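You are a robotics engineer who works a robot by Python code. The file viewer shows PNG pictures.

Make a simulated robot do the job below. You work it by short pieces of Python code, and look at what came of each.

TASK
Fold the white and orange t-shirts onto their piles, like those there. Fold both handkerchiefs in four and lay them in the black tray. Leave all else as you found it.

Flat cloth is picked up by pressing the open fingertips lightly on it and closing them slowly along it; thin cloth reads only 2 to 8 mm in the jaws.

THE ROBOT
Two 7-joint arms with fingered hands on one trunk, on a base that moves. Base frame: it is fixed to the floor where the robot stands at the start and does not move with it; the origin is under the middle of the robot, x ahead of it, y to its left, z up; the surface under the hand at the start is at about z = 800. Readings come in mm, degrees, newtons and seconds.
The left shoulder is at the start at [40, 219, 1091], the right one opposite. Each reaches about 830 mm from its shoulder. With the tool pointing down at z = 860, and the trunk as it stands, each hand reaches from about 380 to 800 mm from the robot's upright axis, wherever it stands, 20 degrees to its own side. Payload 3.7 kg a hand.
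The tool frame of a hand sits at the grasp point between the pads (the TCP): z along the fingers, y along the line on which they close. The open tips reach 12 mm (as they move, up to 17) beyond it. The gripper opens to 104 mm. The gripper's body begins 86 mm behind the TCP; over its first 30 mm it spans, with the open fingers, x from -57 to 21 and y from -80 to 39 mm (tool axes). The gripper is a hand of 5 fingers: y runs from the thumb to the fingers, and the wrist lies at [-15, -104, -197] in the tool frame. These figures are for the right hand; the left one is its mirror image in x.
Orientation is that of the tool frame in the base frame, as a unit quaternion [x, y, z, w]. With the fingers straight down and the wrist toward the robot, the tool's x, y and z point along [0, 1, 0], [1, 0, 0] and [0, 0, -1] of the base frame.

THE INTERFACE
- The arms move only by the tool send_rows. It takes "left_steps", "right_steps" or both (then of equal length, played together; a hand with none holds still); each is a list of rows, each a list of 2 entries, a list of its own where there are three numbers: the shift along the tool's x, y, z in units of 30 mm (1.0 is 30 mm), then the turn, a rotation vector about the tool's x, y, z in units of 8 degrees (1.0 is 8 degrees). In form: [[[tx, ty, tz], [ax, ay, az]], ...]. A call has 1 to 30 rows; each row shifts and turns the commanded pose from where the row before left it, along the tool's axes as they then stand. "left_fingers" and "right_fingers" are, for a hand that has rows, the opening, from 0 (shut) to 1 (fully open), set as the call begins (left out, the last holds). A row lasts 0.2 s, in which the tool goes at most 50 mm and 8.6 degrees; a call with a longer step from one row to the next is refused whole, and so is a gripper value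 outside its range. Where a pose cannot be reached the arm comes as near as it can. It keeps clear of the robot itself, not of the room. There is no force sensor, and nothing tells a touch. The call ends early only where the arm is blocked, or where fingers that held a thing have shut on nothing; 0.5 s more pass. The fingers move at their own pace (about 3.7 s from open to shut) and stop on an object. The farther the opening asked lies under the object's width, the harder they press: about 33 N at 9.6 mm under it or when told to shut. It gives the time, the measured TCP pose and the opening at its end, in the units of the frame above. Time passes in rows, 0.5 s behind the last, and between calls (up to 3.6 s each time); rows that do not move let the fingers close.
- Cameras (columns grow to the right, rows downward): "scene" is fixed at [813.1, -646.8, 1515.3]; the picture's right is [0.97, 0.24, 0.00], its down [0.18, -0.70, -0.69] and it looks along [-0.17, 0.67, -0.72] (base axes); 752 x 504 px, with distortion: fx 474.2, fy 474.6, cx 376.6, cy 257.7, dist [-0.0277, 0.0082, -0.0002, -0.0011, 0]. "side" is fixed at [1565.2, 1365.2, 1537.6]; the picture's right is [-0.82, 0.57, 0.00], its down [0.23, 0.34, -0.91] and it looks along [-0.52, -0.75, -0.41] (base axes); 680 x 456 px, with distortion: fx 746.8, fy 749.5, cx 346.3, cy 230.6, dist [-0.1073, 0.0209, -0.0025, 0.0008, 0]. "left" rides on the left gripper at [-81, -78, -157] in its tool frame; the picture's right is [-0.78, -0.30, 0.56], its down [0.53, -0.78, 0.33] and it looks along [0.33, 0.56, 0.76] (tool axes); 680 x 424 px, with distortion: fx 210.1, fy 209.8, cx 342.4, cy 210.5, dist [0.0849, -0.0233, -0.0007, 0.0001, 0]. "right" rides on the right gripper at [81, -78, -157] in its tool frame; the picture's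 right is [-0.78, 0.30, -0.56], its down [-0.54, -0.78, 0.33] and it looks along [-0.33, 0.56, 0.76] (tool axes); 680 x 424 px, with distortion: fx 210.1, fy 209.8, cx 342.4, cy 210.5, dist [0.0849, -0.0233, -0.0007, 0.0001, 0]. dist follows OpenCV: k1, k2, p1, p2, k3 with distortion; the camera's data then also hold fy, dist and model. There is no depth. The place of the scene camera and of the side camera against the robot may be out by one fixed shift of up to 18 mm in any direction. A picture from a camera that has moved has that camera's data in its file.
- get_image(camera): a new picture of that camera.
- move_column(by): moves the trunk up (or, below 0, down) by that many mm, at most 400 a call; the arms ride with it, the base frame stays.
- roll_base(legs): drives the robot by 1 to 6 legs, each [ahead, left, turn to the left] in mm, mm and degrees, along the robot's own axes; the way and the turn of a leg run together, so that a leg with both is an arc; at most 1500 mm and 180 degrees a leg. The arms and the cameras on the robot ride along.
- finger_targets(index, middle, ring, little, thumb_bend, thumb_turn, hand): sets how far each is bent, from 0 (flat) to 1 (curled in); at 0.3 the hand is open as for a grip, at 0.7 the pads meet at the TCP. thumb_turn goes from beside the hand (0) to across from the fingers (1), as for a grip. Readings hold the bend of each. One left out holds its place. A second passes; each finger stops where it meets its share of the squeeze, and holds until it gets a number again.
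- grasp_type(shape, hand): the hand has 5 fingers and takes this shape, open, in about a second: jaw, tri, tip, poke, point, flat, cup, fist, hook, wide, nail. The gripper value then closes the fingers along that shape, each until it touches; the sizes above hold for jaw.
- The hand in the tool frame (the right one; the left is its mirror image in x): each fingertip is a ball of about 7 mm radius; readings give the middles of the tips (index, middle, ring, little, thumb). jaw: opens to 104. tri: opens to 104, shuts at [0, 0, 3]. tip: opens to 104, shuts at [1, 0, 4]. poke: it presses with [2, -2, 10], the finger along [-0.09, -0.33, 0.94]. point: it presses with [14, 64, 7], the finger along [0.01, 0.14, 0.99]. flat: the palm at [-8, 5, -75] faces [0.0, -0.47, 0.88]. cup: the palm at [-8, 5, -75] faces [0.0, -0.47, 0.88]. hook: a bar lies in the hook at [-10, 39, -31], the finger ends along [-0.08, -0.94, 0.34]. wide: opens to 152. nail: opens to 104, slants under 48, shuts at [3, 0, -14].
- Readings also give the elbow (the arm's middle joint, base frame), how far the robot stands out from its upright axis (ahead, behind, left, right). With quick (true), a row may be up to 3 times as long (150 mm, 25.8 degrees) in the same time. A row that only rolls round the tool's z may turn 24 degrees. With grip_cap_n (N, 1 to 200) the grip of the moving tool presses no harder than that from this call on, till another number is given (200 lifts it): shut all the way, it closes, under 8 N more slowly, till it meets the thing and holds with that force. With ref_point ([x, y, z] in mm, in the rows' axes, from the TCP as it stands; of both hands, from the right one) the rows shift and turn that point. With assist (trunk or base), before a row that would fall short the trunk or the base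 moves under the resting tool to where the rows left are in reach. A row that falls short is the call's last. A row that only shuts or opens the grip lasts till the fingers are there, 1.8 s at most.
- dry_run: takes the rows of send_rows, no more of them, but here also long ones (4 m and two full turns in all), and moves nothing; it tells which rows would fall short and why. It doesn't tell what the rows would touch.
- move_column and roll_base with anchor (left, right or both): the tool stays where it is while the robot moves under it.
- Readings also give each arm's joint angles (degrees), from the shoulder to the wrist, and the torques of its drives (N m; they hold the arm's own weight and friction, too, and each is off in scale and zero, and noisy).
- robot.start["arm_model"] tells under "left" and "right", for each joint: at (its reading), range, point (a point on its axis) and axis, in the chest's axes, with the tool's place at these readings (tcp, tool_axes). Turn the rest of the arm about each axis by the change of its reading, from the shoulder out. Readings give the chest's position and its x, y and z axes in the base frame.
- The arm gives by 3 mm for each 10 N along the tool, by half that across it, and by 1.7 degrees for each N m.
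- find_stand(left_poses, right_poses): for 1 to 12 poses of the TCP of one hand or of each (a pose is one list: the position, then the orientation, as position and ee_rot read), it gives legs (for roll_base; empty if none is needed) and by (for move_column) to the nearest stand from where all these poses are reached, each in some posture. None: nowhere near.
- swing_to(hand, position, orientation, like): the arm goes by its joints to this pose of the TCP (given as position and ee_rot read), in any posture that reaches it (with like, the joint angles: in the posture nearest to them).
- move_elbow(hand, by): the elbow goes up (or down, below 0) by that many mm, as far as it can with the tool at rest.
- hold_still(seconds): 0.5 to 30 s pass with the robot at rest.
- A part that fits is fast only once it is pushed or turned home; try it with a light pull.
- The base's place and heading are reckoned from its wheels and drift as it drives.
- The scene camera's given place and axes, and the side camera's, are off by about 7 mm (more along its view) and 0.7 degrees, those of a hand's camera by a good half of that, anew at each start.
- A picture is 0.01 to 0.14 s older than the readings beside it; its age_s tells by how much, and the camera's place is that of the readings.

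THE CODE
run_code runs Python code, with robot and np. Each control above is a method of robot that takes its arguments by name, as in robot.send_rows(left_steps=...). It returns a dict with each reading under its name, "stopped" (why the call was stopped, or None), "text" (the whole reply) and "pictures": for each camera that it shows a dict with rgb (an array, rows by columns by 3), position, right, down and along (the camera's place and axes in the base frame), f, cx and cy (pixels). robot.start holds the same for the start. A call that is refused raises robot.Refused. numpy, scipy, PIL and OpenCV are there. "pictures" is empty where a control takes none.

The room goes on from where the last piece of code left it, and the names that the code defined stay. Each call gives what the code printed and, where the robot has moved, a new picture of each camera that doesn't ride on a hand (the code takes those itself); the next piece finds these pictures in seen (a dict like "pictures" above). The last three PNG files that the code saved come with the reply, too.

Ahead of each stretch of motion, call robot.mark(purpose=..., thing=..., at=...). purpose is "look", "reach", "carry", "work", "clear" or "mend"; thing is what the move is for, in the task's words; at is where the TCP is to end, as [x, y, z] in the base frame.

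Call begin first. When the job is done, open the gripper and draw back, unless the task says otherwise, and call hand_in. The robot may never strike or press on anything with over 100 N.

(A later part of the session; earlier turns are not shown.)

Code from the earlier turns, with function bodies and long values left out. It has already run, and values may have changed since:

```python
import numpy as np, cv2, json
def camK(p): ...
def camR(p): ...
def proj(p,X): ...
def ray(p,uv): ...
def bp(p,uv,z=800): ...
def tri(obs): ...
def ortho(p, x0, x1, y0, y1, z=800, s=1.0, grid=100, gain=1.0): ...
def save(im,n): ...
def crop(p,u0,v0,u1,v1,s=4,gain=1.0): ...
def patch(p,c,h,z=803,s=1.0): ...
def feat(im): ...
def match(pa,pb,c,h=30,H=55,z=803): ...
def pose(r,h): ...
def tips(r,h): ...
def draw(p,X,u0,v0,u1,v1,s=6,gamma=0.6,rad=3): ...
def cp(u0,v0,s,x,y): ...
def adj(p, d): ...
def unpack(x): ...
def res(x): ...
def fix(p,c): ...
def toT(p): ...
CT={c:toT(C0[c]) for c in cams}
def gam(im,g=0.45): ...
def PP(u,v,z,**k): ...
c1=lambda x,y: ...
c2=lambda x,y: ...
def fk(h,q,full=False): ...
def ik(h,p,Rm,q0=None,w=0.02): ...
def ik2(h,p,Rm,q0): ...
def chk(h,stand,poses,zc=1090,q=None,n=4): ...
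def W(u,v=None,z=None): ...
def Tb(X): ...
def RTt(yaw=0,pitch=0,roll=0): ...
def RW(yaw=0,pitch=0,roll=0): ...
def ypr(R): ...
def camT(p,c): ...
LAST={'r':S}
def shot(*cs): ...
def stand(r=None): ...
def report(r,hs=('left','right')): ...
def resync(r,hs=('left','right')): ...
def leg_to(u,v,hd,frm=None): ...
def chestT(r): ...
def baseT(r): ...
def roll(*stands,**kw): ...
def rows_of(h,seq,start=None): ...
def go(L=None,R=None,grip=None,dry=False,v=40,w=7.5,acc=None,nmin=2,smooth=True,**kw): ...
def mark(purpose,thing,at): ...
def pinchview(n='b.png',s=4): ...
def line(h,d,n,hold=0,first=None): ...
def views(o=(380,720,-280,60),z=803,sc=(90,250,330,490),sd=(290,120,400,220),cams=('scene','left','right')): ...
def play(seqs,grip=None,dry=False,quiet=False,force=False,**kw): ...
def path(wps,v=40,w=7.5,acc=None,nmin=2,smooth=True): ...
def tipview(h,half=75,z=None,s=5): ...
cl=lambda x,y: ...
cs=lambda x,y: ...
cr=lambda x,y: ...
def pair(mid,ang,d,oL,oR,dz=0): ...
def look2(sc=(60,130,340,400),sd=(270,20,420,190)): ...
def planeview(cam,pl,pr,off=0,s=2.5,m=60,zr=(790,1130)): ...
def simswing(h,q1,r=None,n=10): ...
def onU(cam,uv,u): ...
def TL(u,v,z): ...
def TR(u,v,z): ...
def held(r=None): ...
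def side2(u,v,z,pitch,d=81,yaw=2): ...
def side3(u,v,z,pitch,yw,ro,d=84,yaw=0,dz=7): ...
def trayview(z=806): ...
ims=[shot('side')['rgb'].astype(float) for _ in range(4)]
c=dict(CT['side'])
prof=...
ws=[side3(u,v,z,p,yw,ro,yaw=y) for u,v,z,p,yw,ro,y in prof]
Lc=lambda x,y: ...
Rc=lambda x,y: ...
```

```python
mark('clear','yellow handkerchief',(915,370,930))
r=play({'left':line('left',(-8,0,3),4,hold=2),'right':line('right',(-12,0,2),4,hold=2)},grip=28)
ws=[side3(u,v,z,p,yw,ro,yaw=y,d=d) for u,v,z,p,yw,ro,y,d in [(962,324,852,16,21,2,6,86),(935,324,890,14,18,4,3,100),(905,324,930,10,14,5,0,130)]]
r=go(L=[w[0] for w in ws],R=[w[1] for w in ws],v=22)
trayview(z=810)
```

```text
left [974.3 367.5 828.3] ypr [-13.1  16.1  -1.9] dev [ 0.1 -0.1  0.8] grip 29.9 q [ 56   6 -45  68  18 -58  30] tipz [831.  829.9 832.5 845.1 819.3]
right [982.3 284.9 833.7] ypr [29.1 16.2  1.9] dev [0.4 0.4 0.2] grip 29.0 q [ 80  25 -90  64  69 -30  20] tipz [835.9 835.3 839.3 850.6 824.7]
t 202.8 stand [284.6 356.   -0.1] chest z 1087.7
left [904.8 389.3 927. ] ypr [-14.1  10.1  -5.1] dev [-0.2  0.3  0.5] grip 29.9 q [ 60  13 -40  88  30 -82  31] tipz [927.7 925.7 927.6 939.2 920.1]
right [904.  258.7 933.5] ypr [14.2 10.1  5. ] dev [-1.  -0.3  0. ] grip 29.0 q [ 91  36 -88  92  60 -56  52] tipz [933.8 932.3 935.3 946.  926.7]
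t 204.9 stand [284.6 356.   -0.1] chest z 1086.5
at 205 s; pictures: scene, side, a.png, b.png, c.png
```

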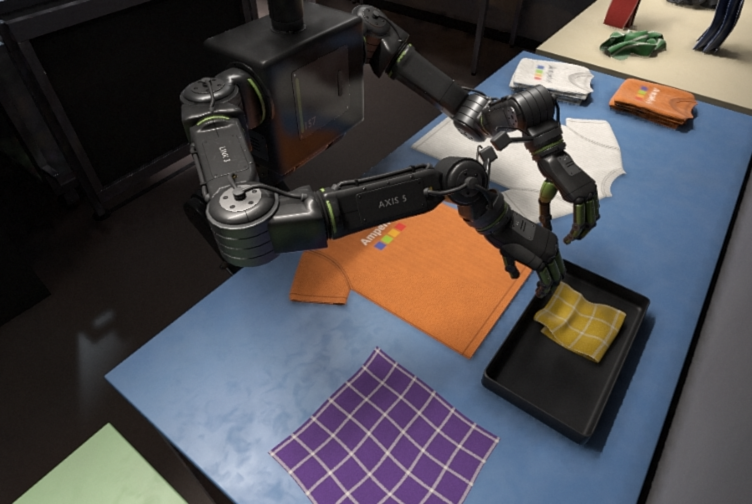

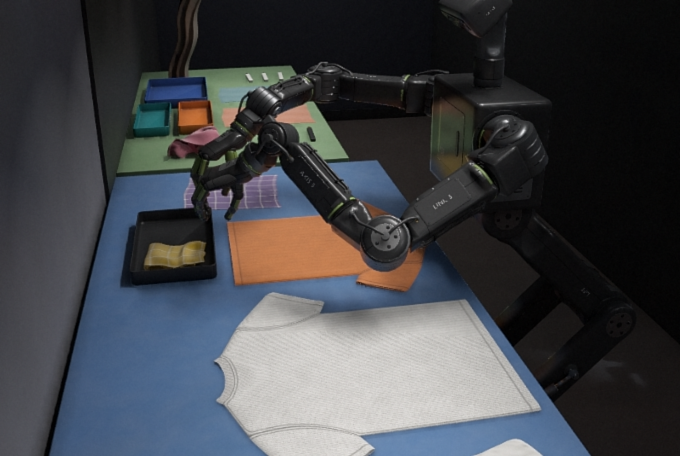

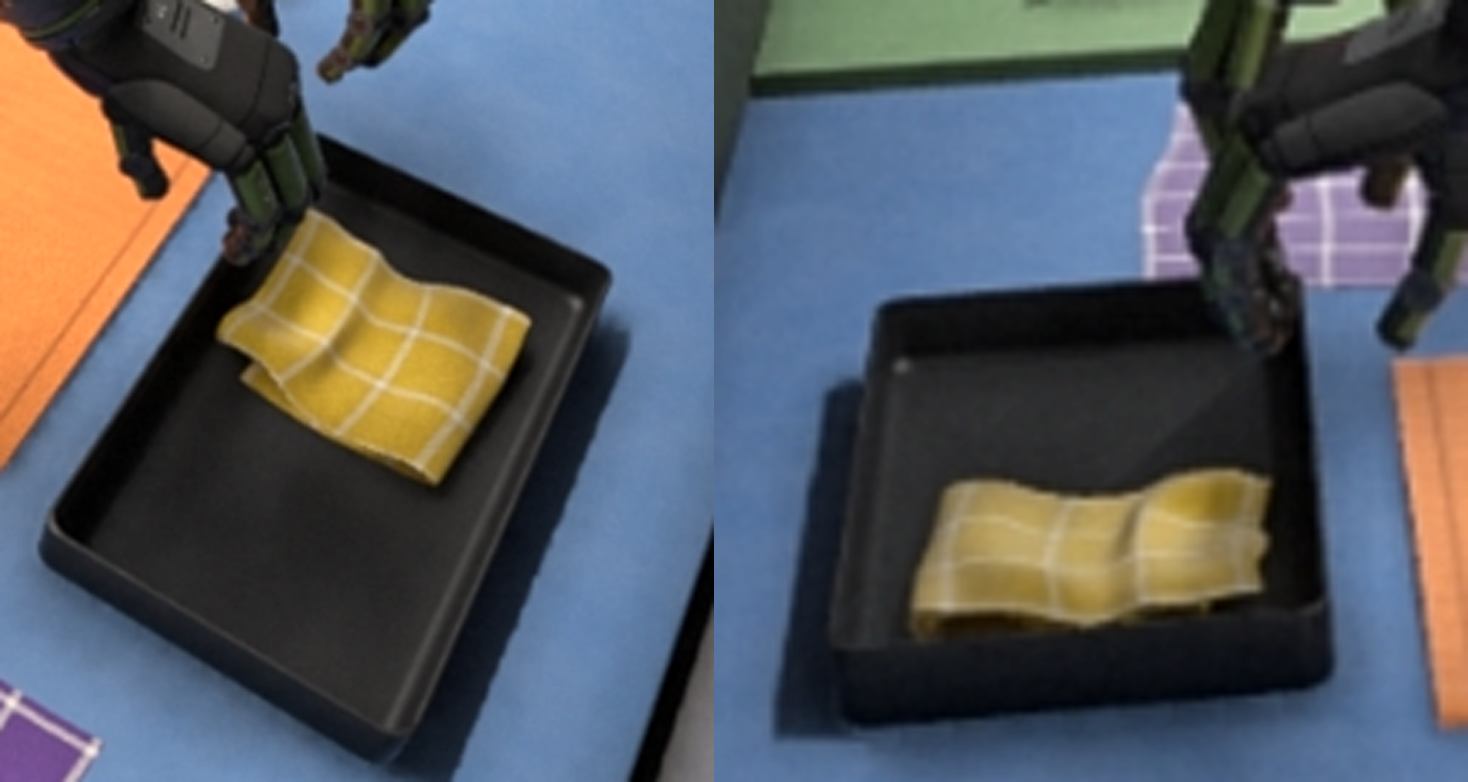

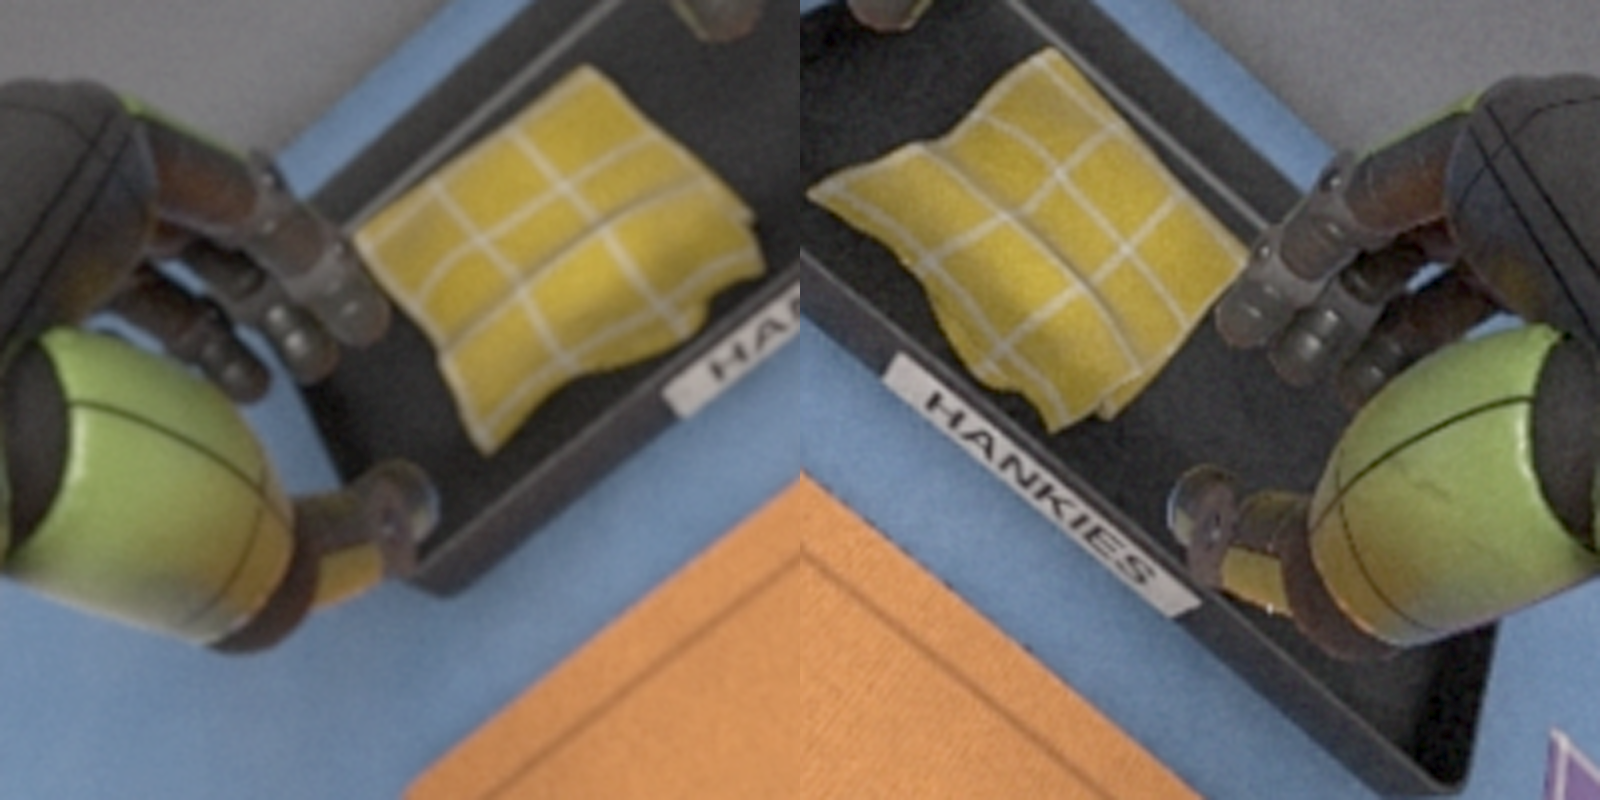

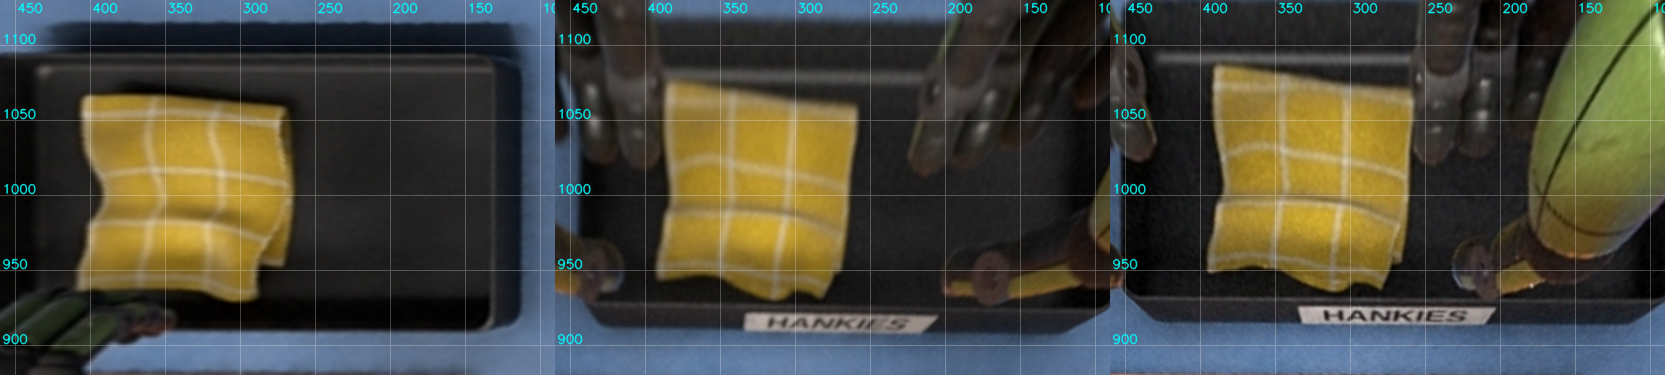

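```python
qL=LAST['r']['left_joint angles']; qR=LAST['r']['right_joint angles']
near=[(764,46,812),(756,-60,915),(748,-169,818)]; far=[(942,30,812),(934,-76,915),(926,-185,818)]
for st in [(250,60,0),(240,60,-10),(200,10,-5)]:
    print('a',st)
    chk('left',st,[p+(-5,2,0) for p in near],q=qL); chk('right',st,[p+(-5,2,0) for p in far],q=qR)
for st in [(300,90,-30),(300,80,-20)]:
    print('b',st)
    chk('left',st,[p+(-5,2,0) for p in far],q=qL); chk('right',st,[p+(-5,2,0) for p in near],q=qR)
shot('right'); save(np.hstack([ortho(CT[c],680,1020,-240,120,z=802,s=2.2,grid=50) for c in ('scene','left')]),'c.png')
```

```text
a (250, 60, 0)
l (764, 46, 812, -5, 2, 0) err 0(0) mm 0 deg [ 59  14 -69  98  25 -89  64] el [310 280 937] wr [ 405   11 1006]
l (756, -60, 915, -5, 2, 0) err 0(0) mm 0 deg [ 78  -3 -73  85  37 -96  71] el [ 348  183 1030] wr [ 397  -95 1109]
l (748, -169, 818, -5, 2, 0) err 3(3) mm 1 deg [ 77 -21 -90  59  39 -78  80] el [ 320   87 1026] wr [ 387 -198 1011]
r (942, 30, 812, -5, 2, 0) err 0(0) mm 0 deg [ 80   3 -88  45  49 -60  58] el [ 351 -217 1037] wr [ 580  -35 1006]
r (934, -76, 915, -5, 2, 0) err 0(0) mm 0 deg [ 86  22 -78  64  53 -71  49] el [ 340 -317 1072] wr [ 572 -141 1109]
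r (926, -185, 818, -5, 2, 0) err 0(0) mm 0 deg [ 75  34 -77  66  51 -58  43] el [ 302 -382 1023] wr [ 564 -250 1012]
a (240, 60, -10)
l (764, 46, 812, -5, 2, 0) err 0(0) mm 0 deg [ 57  26 -65 105  26 -92  68] el [288 342 936] wr [ 406   82 1006]
l (756, -60, 915, -5, 2, 0) err 0(0) mm 0 deg [ 81  10 -76  93  42 -97  78] el [ 351  256 1046] wr [ 417  -23 1109]
l (748, -169, 818, -5, 2, 0) err 0(0) mm 0 deg [ 76 -10 -86  67  36 -85  83] el [ 338  147 1016] wr [ 428 -132 1012]
r (942, 30, 812, -5, 2, 0) err 8(8) mm 2 deg [ 81 -21 -90  13  60 -48  40] el [ 323  -86 1044] wr [ 575   59 1003]
r (934, -76, 915, -5, 2, 0) err 0(1) mm 0 deg [ 89   1 -83  39  61 -62  38] el [ 355 -203 1090] wr [ 598  -38 1109]
r (926, -185, 818, -5, 2, 0) err 0(0) mm 0 deg [ 79  14 -81  44  58 -52  32] el [ 345 -275 1033] wr [ 609 -147 1012]
a (200, 10, -5)
l (764, 46, 812, -5, 2, 0) err 0(0) mm 0 deg [ 58  26 -62  97  29 -84  58] el [292 341 942] wr [ 448  100 1006]
l (756, -60, 915, -5, 2, 0) err 0(0) mm 0 deg [ 76  10 -68  87  37 -94  65] el [ 346  254 1021] wr [ 449   -6 1109]
l (748, -169, 818, -5, 2, 0) err 0(0) mm 0 deg [ 73  -8 -81  65  33 -80  74] el [ 337  155 1005] wr [ 450 -116 1012]
r (942, 30, 812, -5, 2, 0) err 29(29) mm 7 deg [ 80 -21 -89   9  57 -43  44] el [ 323  -86 1041] wr [582  44 997]
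r (934, -76, 915, -5, 2, 0) err 3(20) mm 1 deg [ 91 -14 -77   8  62 -55  26] el [ 342 -125 1099] wr [ 622  -39 1107]
r (926, -185, 818, -5, 2, 0) err 0(0) mm 0 deg [ 79   7 -78  29  58 -50  29] el [ 351 -236 1037] wr [ 629 -146 1012]
b (300, 90, -30)
l (942, 30, 812, -5, 2, 0) err 0(0) mm 0 deg [ 54  40 -52  93  28 -85  63] el [250 411 950] wr [ 479  236 1006]
l (934, -76, 915, -5, 2, 0) err 0(0) mm 0 deg [ 74  24 -60  80  33 -95  65] el [ 325  335 1018] wr [ 525  140 1109]
l (926, -185, 818, -5, 2, 0) err 0(0) mm 0 deg [ 73   4 -70  50  29 -78  70] el [ 344  225 1004] wr [ 573   41 1012]
r (764, 46, 812, -5, 2, 0) err 0(0) mm 0 deg [ 77  -7 -93  89  40 -77  77] el [ 342 -159 1021] wr [ 329  133 1006]
r (756, -60, 915, -5, 2, 0) err 0(0) mm 0 deg [ 83   9 -79 100  50 -83  63] el [ 353 -251 1058] wr [ 376   38 1109]
r (748, -169, 818, -5, 2, 0) err 0(0) mm 0 deg [ 74  25 -85 100  45 -66  55] el [ 323 -337 1013] wr [ 423  -61 1012]
b (300, 80, -20)
l (942, 30, 812, -5, 2, 0) err 0(0) mm 0 deg [ 59  27 -56  83  26 -82  58] el [292 348 949] wr [ 509  158 1006]
l (934, -76, 915, -5, 2, 0) err 0(0) mm 0 deg [ 76  11 -62  69  32 -90  60] el [ 346  262 1026] wr [ 538   56 1109]
l (926, -185, 818, -5, 2, 0) err 0(0) mm 0 deg [ 77 -13 -74  30  33 -68  64] el [ 337  131 1027] wr [ 568  -49 1012]
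r (764, 46, 812, -5, 2, 0) err 0(0) mm 0 deg [ 78   2 -93  96  39 -82  83] el [ 348 -209 1022] wr [ 344   84 1006]
r (756, -60, 915, -5, 2, 0) err 0(0) mm 0 deg [ 83  20 -79 108  50 -87  70] el [ 342 -306 1059] wr [ 373  -19 1109]
r (748, -169, 818, -5, 2, 0) err 0(0) mm 0 deg [ 73  37 -84 110  42 -70  63] el [ 291 -396 1016] wr [ 403 -124 1012]
at 205 s; pictures: c.png
```

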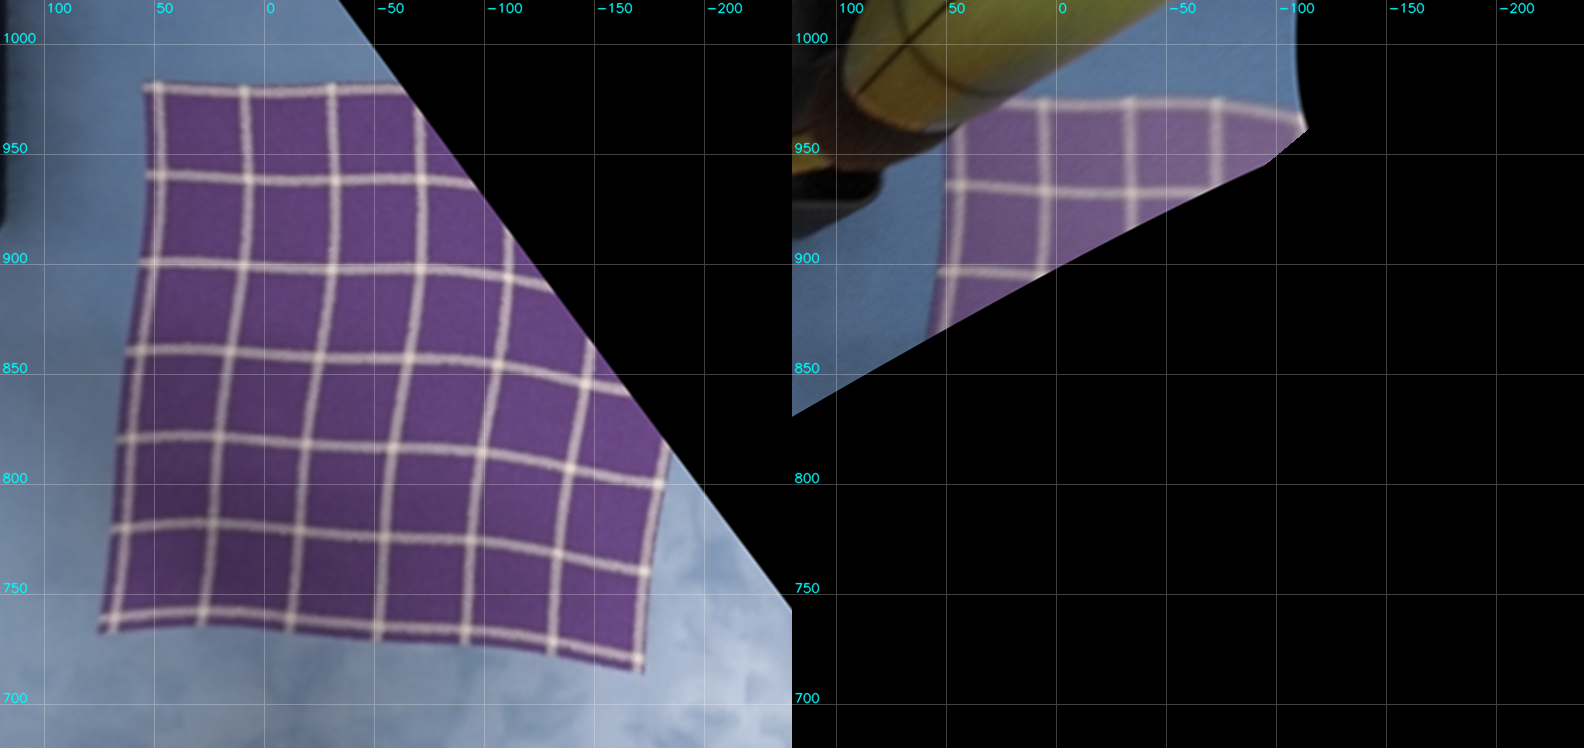

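```python
mark('reach','purple handkerchief',(764,48,812))
r=roll((248,62,-4))
r=go(L=[(785,44,885,-8,4,-2),(764,48,842,-5,2,0)],R=[(930,-55,890,3,4,2),(942,30,846,-4,2,0)],grip=27,v=35)
save(np.hstack([tipview('left',s=5),tipview('right',s=5)]),'b.png')
shot('scene'); save(np.hstack([ortho(CT[c],680,1020,-240,120,z=802,s=1.55,grid=50) for c in ('scene','left','right')]),'c.png')
```

```text
left [871.1  51.5 926.7] ypr [-17.9  10.1  -5. ] dev [0. 0. 0.] grip 29.9 q [ 60  13 -40  88  30 -82  31] tipz [927.4 925.4 927.3 938.9 919.8]
right [862.1 -78.2 933.6] ypr [10.4 10.1  5. ] dev [0. 0. 0.] grip 29.0 q [ 91  36 -88  92  60 -56  52] tipz [933.9 932.4 935.4 946.1 926.8]
t 207.4 stand [252.3  58.1  -4. ] chest z 1086.7
left [763.9  49.6 842.3] ypr [-5.   1.9 -0.2] dev [-0.1  1.6  0.3] grip 26.1 q [  51   14  -53  106   19 -101   55] tipz [838.6 838.8 842.3 854.6 838.9]
right [942.4  30.9 846.2] ypr [-3.6  2.1 -0.1] dev [0.4 0.9 0.2] grip 28.4 q [ 86  -2 -91  44  57 -60  55] tipz [843.3 843.  847.4 859.5 842.5]
t 209.9 stand [252.3  58.1  -4. ] chest z 1087.0
at 210 s; pictures: scene, side, b.png, c.png
```

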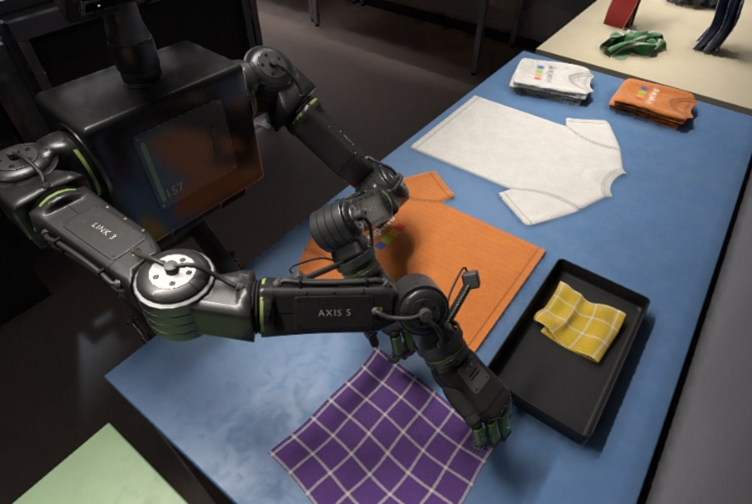

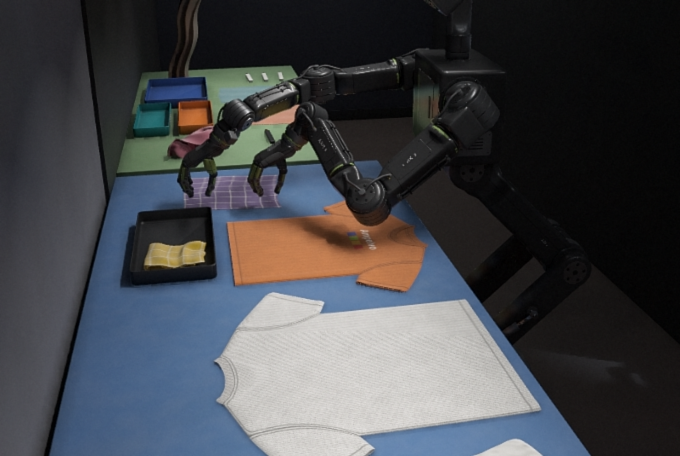

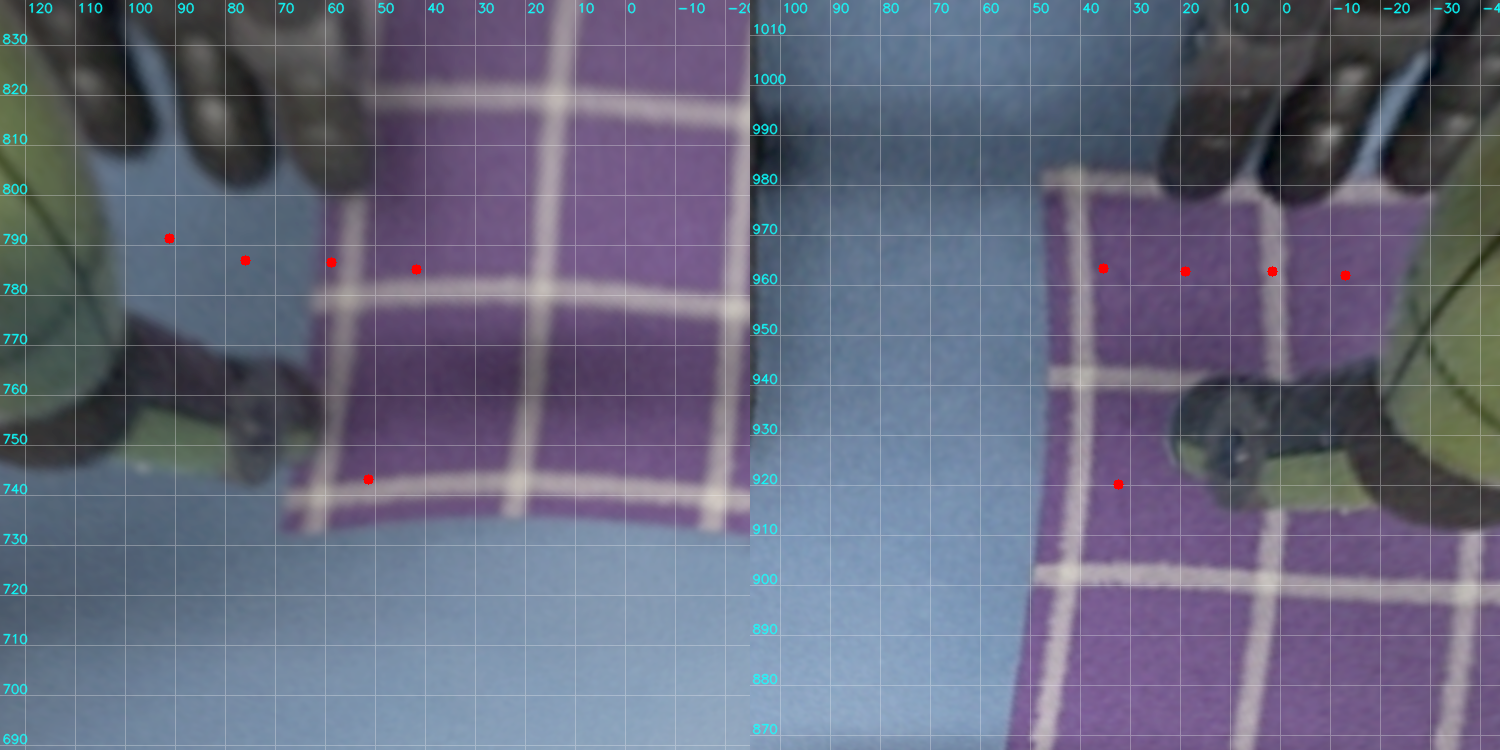

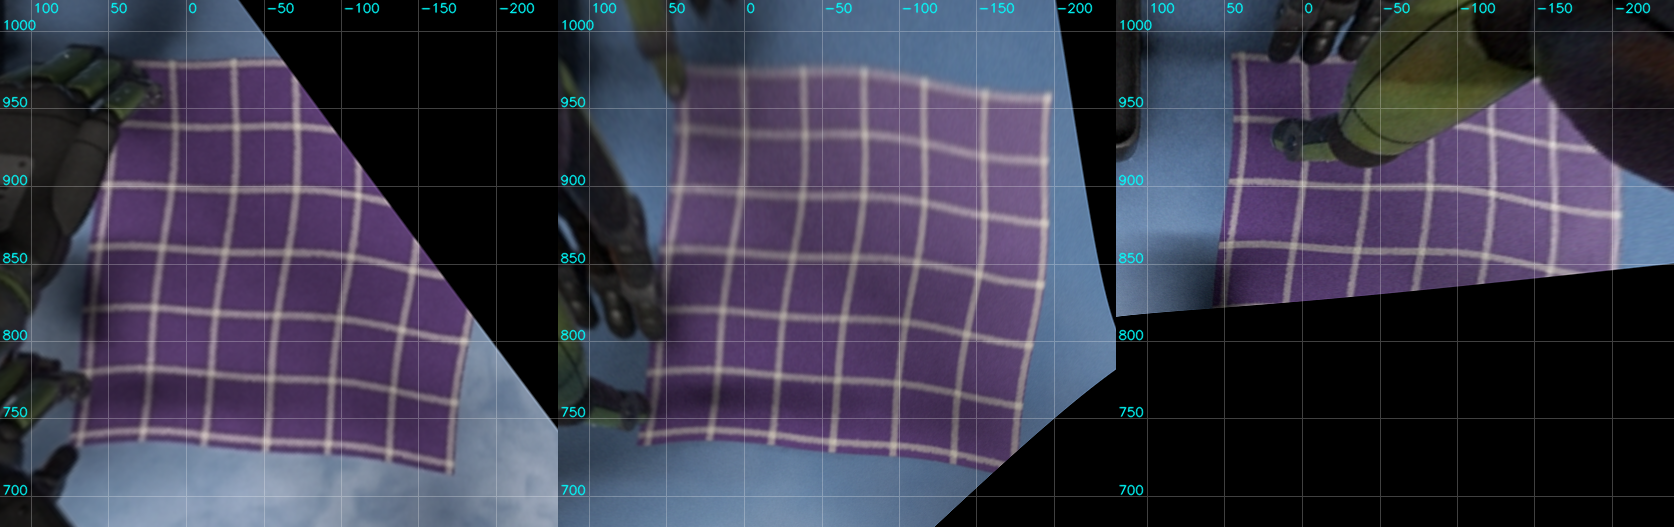

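```python
mark('reach','purple handkerchief',(768,44,807))
r=go(L=[(768,43.5,820,-5,2,0),(768,43.5,807,-5,2,0)],R=[(945,28,823,-4,2,0),(945,28,810,-4,2,0)],v=16)
pinchview()
```

```text
left [767.2  44.5 811.1] ypr [-5.   1.9 -0.2] dev [-0.8  1.   4.1] grip 26.7 q [ 48  14 -54 102  16 -96  55] tipz [807.4 807.6 811.1 823.4 807.7]
right [945.2  28.9 814.6] ypr [-4.1  1.9 -0.1] dev [0.2 0.9 4.6] grip 29.0 q [ 82  -4 -91  38  55 -56  53] tipz [811.7 811.3 815.7 827.9 812.3]
t 211.4 stand [252.3  58.1  -4. ] chest z 1087.1
at 211 s; pictures: scene, side, b.png
```

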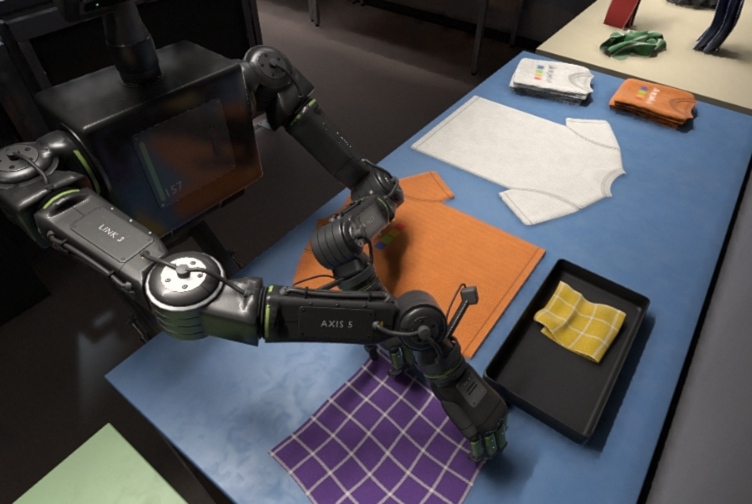

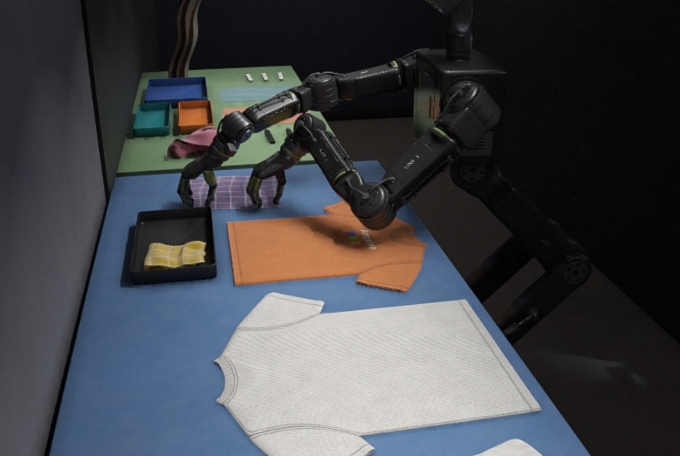

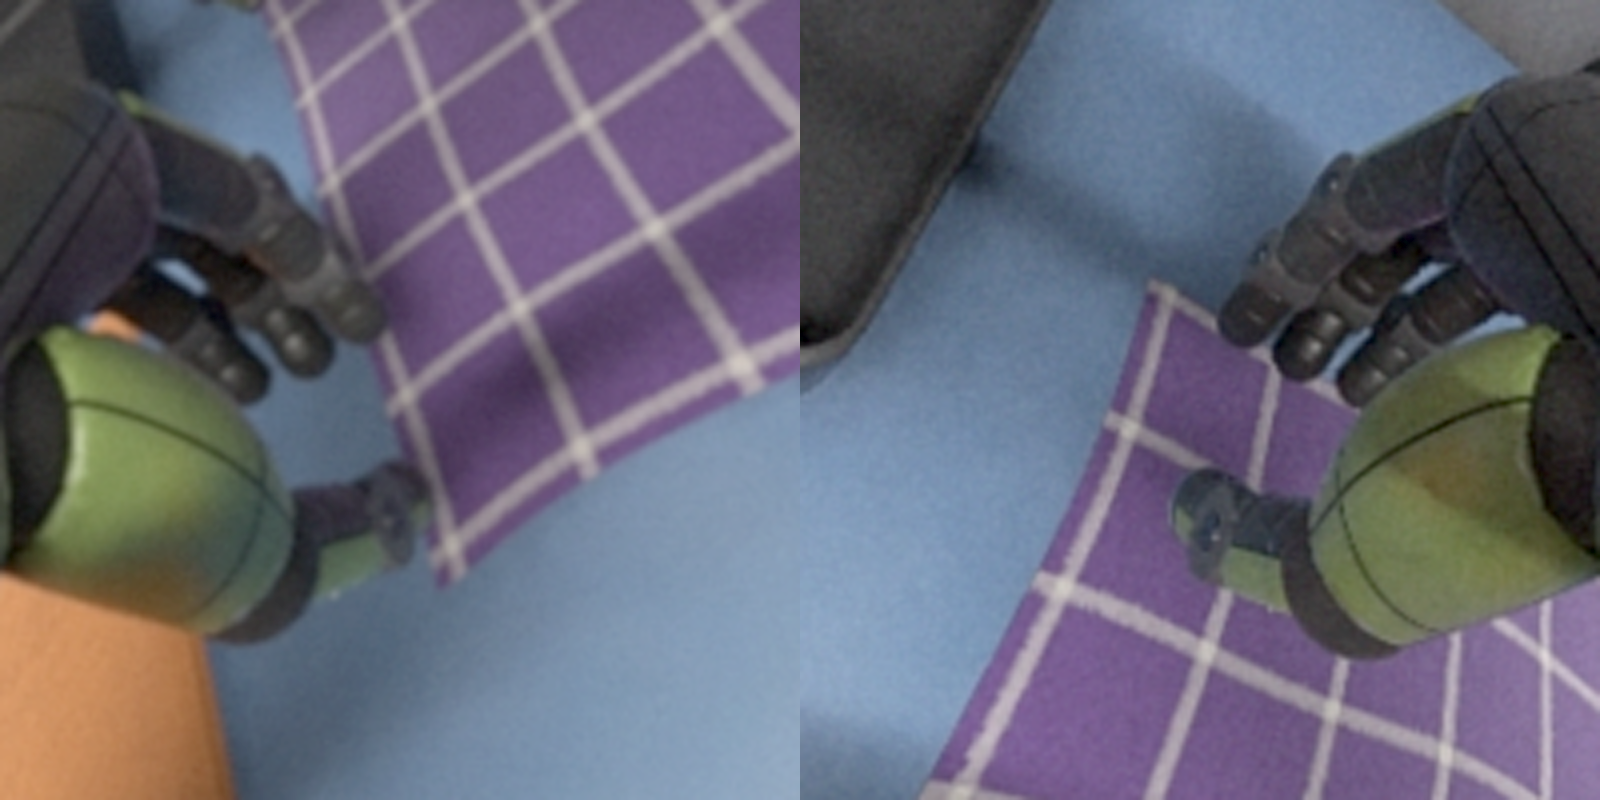

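```python
r=play({'left':line('left',(12,-1,0),6,hold=2),'right':line('right',(-12,1,0),6,hold=2)},grip=0)
held(); shot('scene','side','left','right'); pinchview()
save(np.hstack([ortho(CT[c],680,1020,-240,120,z=802,s=1.55,grid=50) for c in ('scene','left','right')]),'c.png')
```

```text
left [780.5  43.3 809.1] ypr [-4.9  2.  -0.2] dev [0.5 0.8 2.1] grip 0.0 q [ 49  13 -54 100  16 -94  54] tipz [805.7 806.4 807.5 821.3 807.9]
right [933.8  29.5 813.9] ypr [-4.1  2.2 -0.1] dev [0.8 0.5 3.9] grip 0.0 q [ 83  -1 -94  46  55 -58  59] tipz [810.  810.6 813.1 825.9 812.2]
t 213.5 stand [252.5  58.1  -4. ] chest z 1086.9
left [[-5.8, -0.0, 3.4], [11.7, -1.3, 2.6], [1.1, -0.5, 1.2]]
right [[7.5, 1.3, 3.9], [-11.4, 0.1, 3.3], [-1.3, 3.1, 1.8]]
at 214 s; pictures: scene, side, b.png, c.png
```

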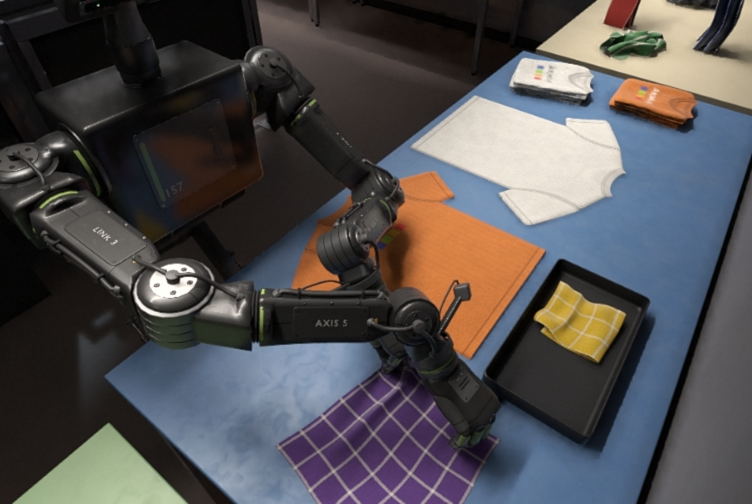

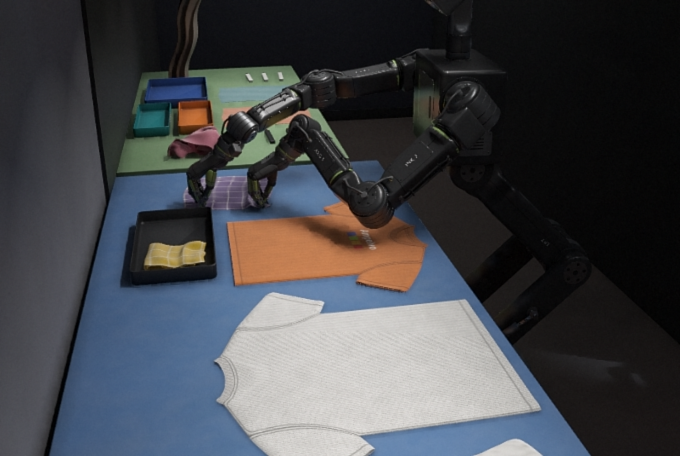

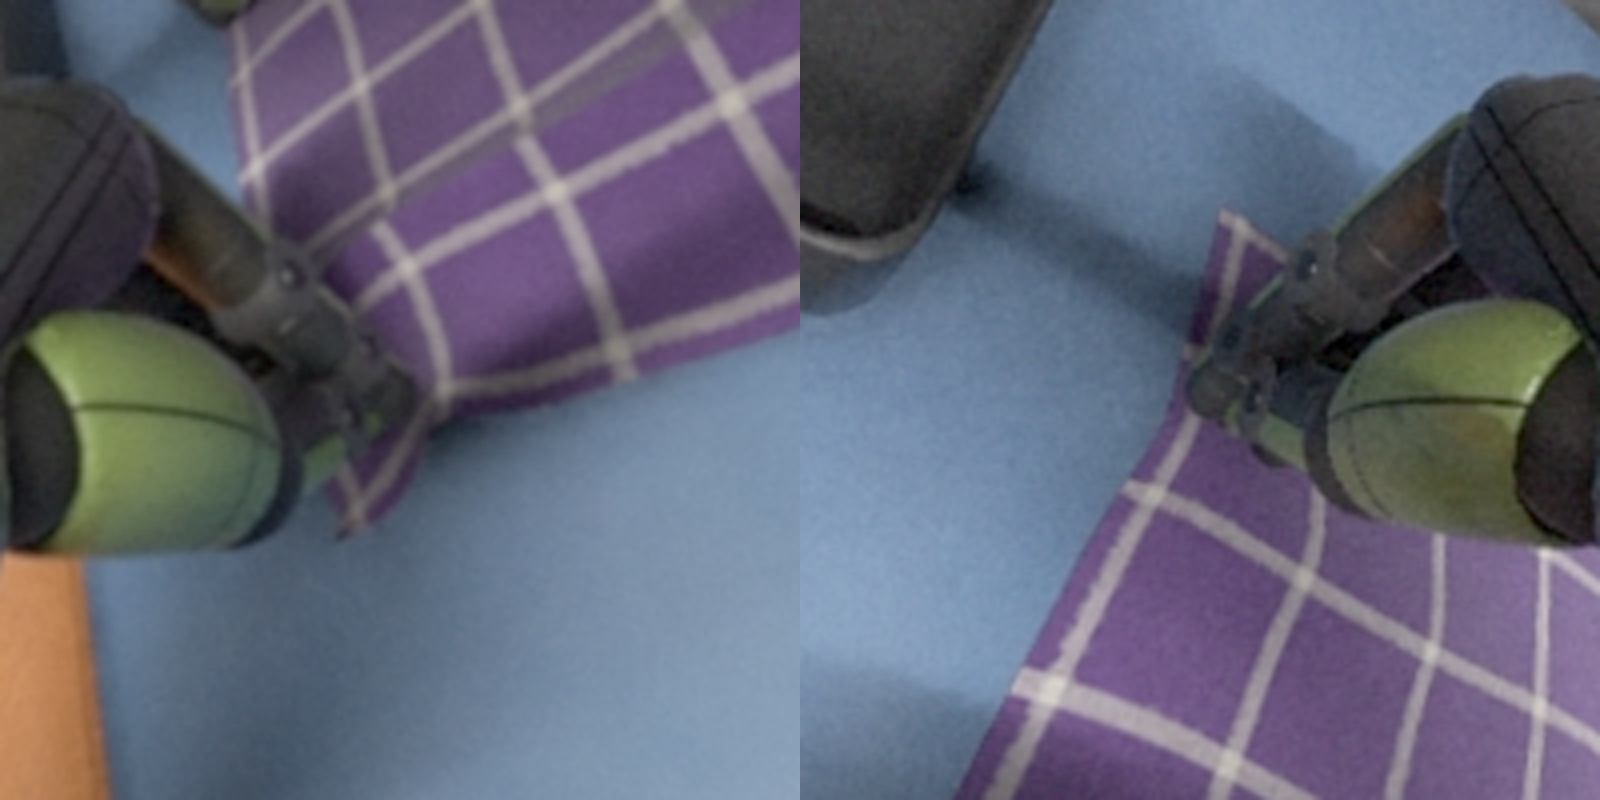

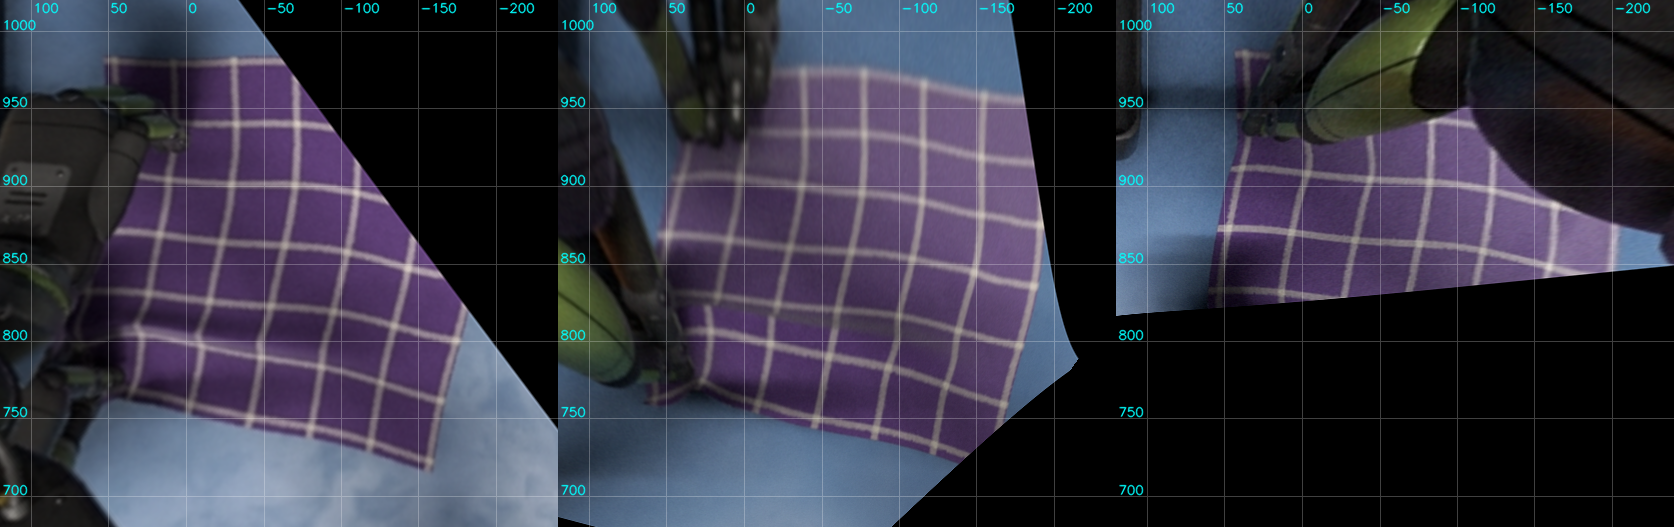

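```python
mark('mend','purple handkerchief',(768,44,805))
r=play({'left':line('left',(-12,1,0),6,hold=1),'right':line('right',(12,-1,0),6,hold=1)},grip=27)
held()
r=go(L=[(768,43.5,805.5,-5,0,0)],R=[(945,28,809,-4,-0.3,0)],nmin=1)
held(); shot('scene','side','left','right'); pinchview()
save(np.hstack([ortho(CT[c],680,1020,-240,120,z=802,s=1.55,grid=50) for c in ('scene','left','right')]),'c.png')
```

```text
left [768.3  44.2 808.2] ypr [-5.   2.1 -0.1] dev [0.3 0.7 1.2] grip 21.2 q [ 48  14 -55 102  16 -96  55] tipz [805.3 805.9 809.1 821.5 808.6]
right [944.6  29.2 811.5] ypr [-4.1  1.9 -0.1] dev [-0.4  1.2  1.5] grip 22.0 q [ 83  -3 -93  39  56 -56  55] tipz [810.8 809.3 812.3 824.3 813.5]
t 215.9 stand [252.3  58.1  -4. ] chest z 1086.9
left [[-6.3, 17.1, 3.5], [10.4, 17.5, 2.9], [-1.0, -5.3, -0.6]]
right [[6.4, 13.2, 1.1], [-10.4, 14.8, 2.7], [1.8, -1.9, -2.1]]
left [769.1  44.4 809.6] ypr [-4.9  0.2 -0.1] dev [1.1 0.9 4.1] grip 28.4 q [ 49  13 -54 101  17 -96  54] tipz [805.7 805.  809.2 821.7 807.6]
right [946.   28.5 813.6] ypr [-4.1  0.2  0.1] dev [1.  0.5 4.6] grip 18.8 q [ 83  -6 -92  34  59 -56  50] tipz [810.4 810.2 813.3 826.3 811.1]
t 216.9 stand [252.4  58.   -4. ] chest z 1086.9
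left [[-6.5, 19.9, 4.0], [10.9, 19.3, 4.6], [0.3, -22.8, 1.9]]
right [[5.8, 16.5, 3.3], [-11.1, 16.0, 3.4], [0.5, -11.2, 2.5]]
at 217 s; pictures: scene, side, b.png, c.png
```

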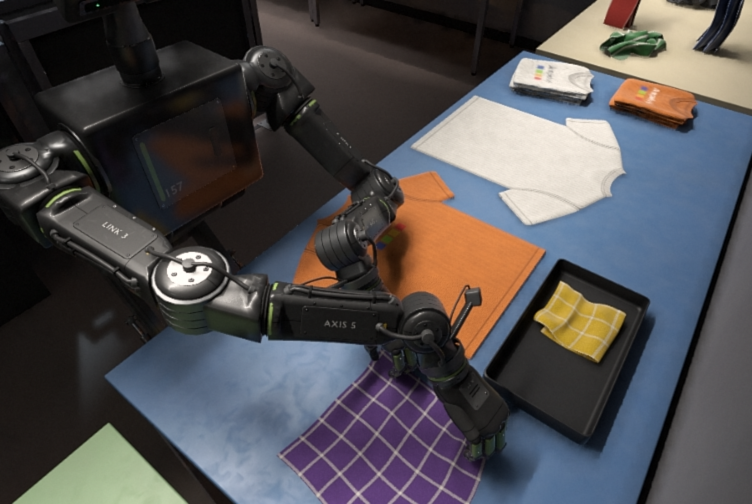

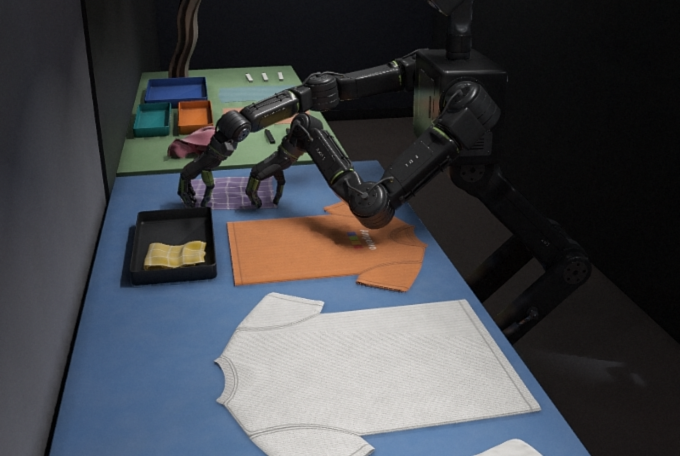

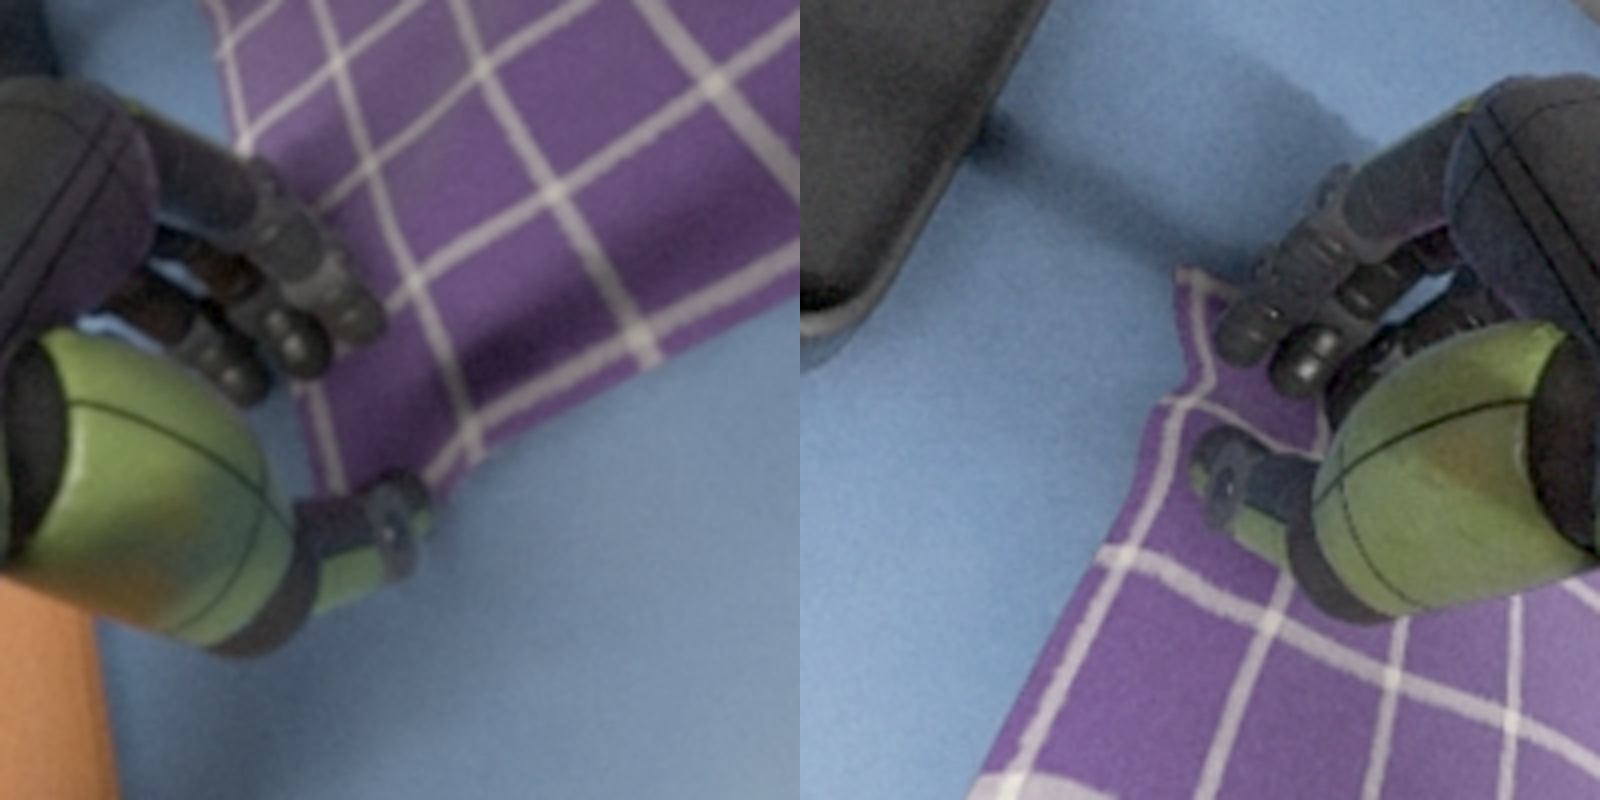

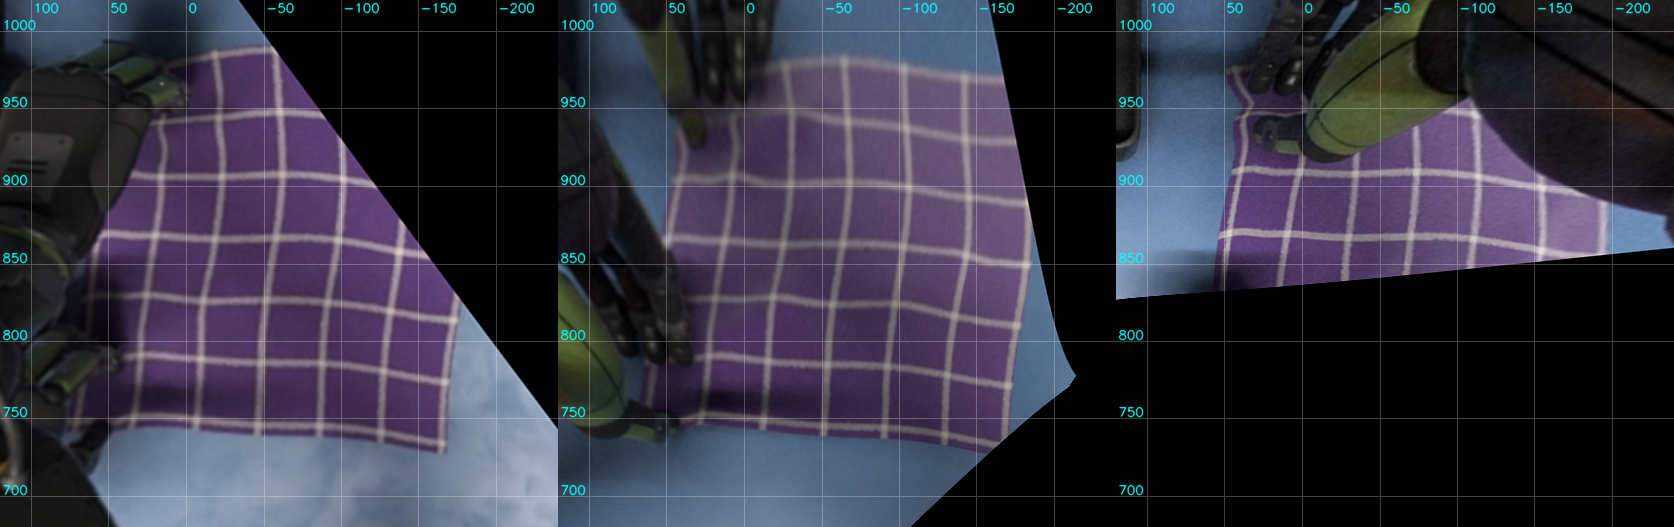

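```python
mark('mend','purple handkerchief',(779,46,818))
r=go(L=[(769,44,818,-5,0,0),(779,46,819,-5,0,0)],R=[(945,28,822,-4,0,0),(953,28,823,-4,0,0)],v=10,grip=30)
held()
save(np.hstack([tipview('left',s=5),tipview('right',s=5)]),'b.png')
```

```text
left [779.   47.1 818.8] ypr [-4.9 -0.1 -0.1] dev [ 0.   1.1 -0.2] grip 30.4 q [ 50  13 -53 100  19 -97  53] tipz [814.1 814.7 818.  830.3 815.5]
right [953.6  27.5 822.2] ypr [-4.2 -0.2 -0. ] dev [ 0.6 -0.5 -0.8] grip 29.9 q [ 83  -8 -90  29  60 -56  46] tipz [818.  818.2 820.7 834.2 819.2]
t 219.3 stand [252.3  58.1  -4. ] chest z 1086.8
left [[-5.6, 22.3, 4.7], [10.6, 21.8, 4.1], [-0.2, -23.4, 3.3]]
right [[6.4, 21.8, 4.1], [-10.5, 22.3, 3.9], [0.4, -22.7, 3.1]]
at 219 s; pictures: scene, side, b.png
```

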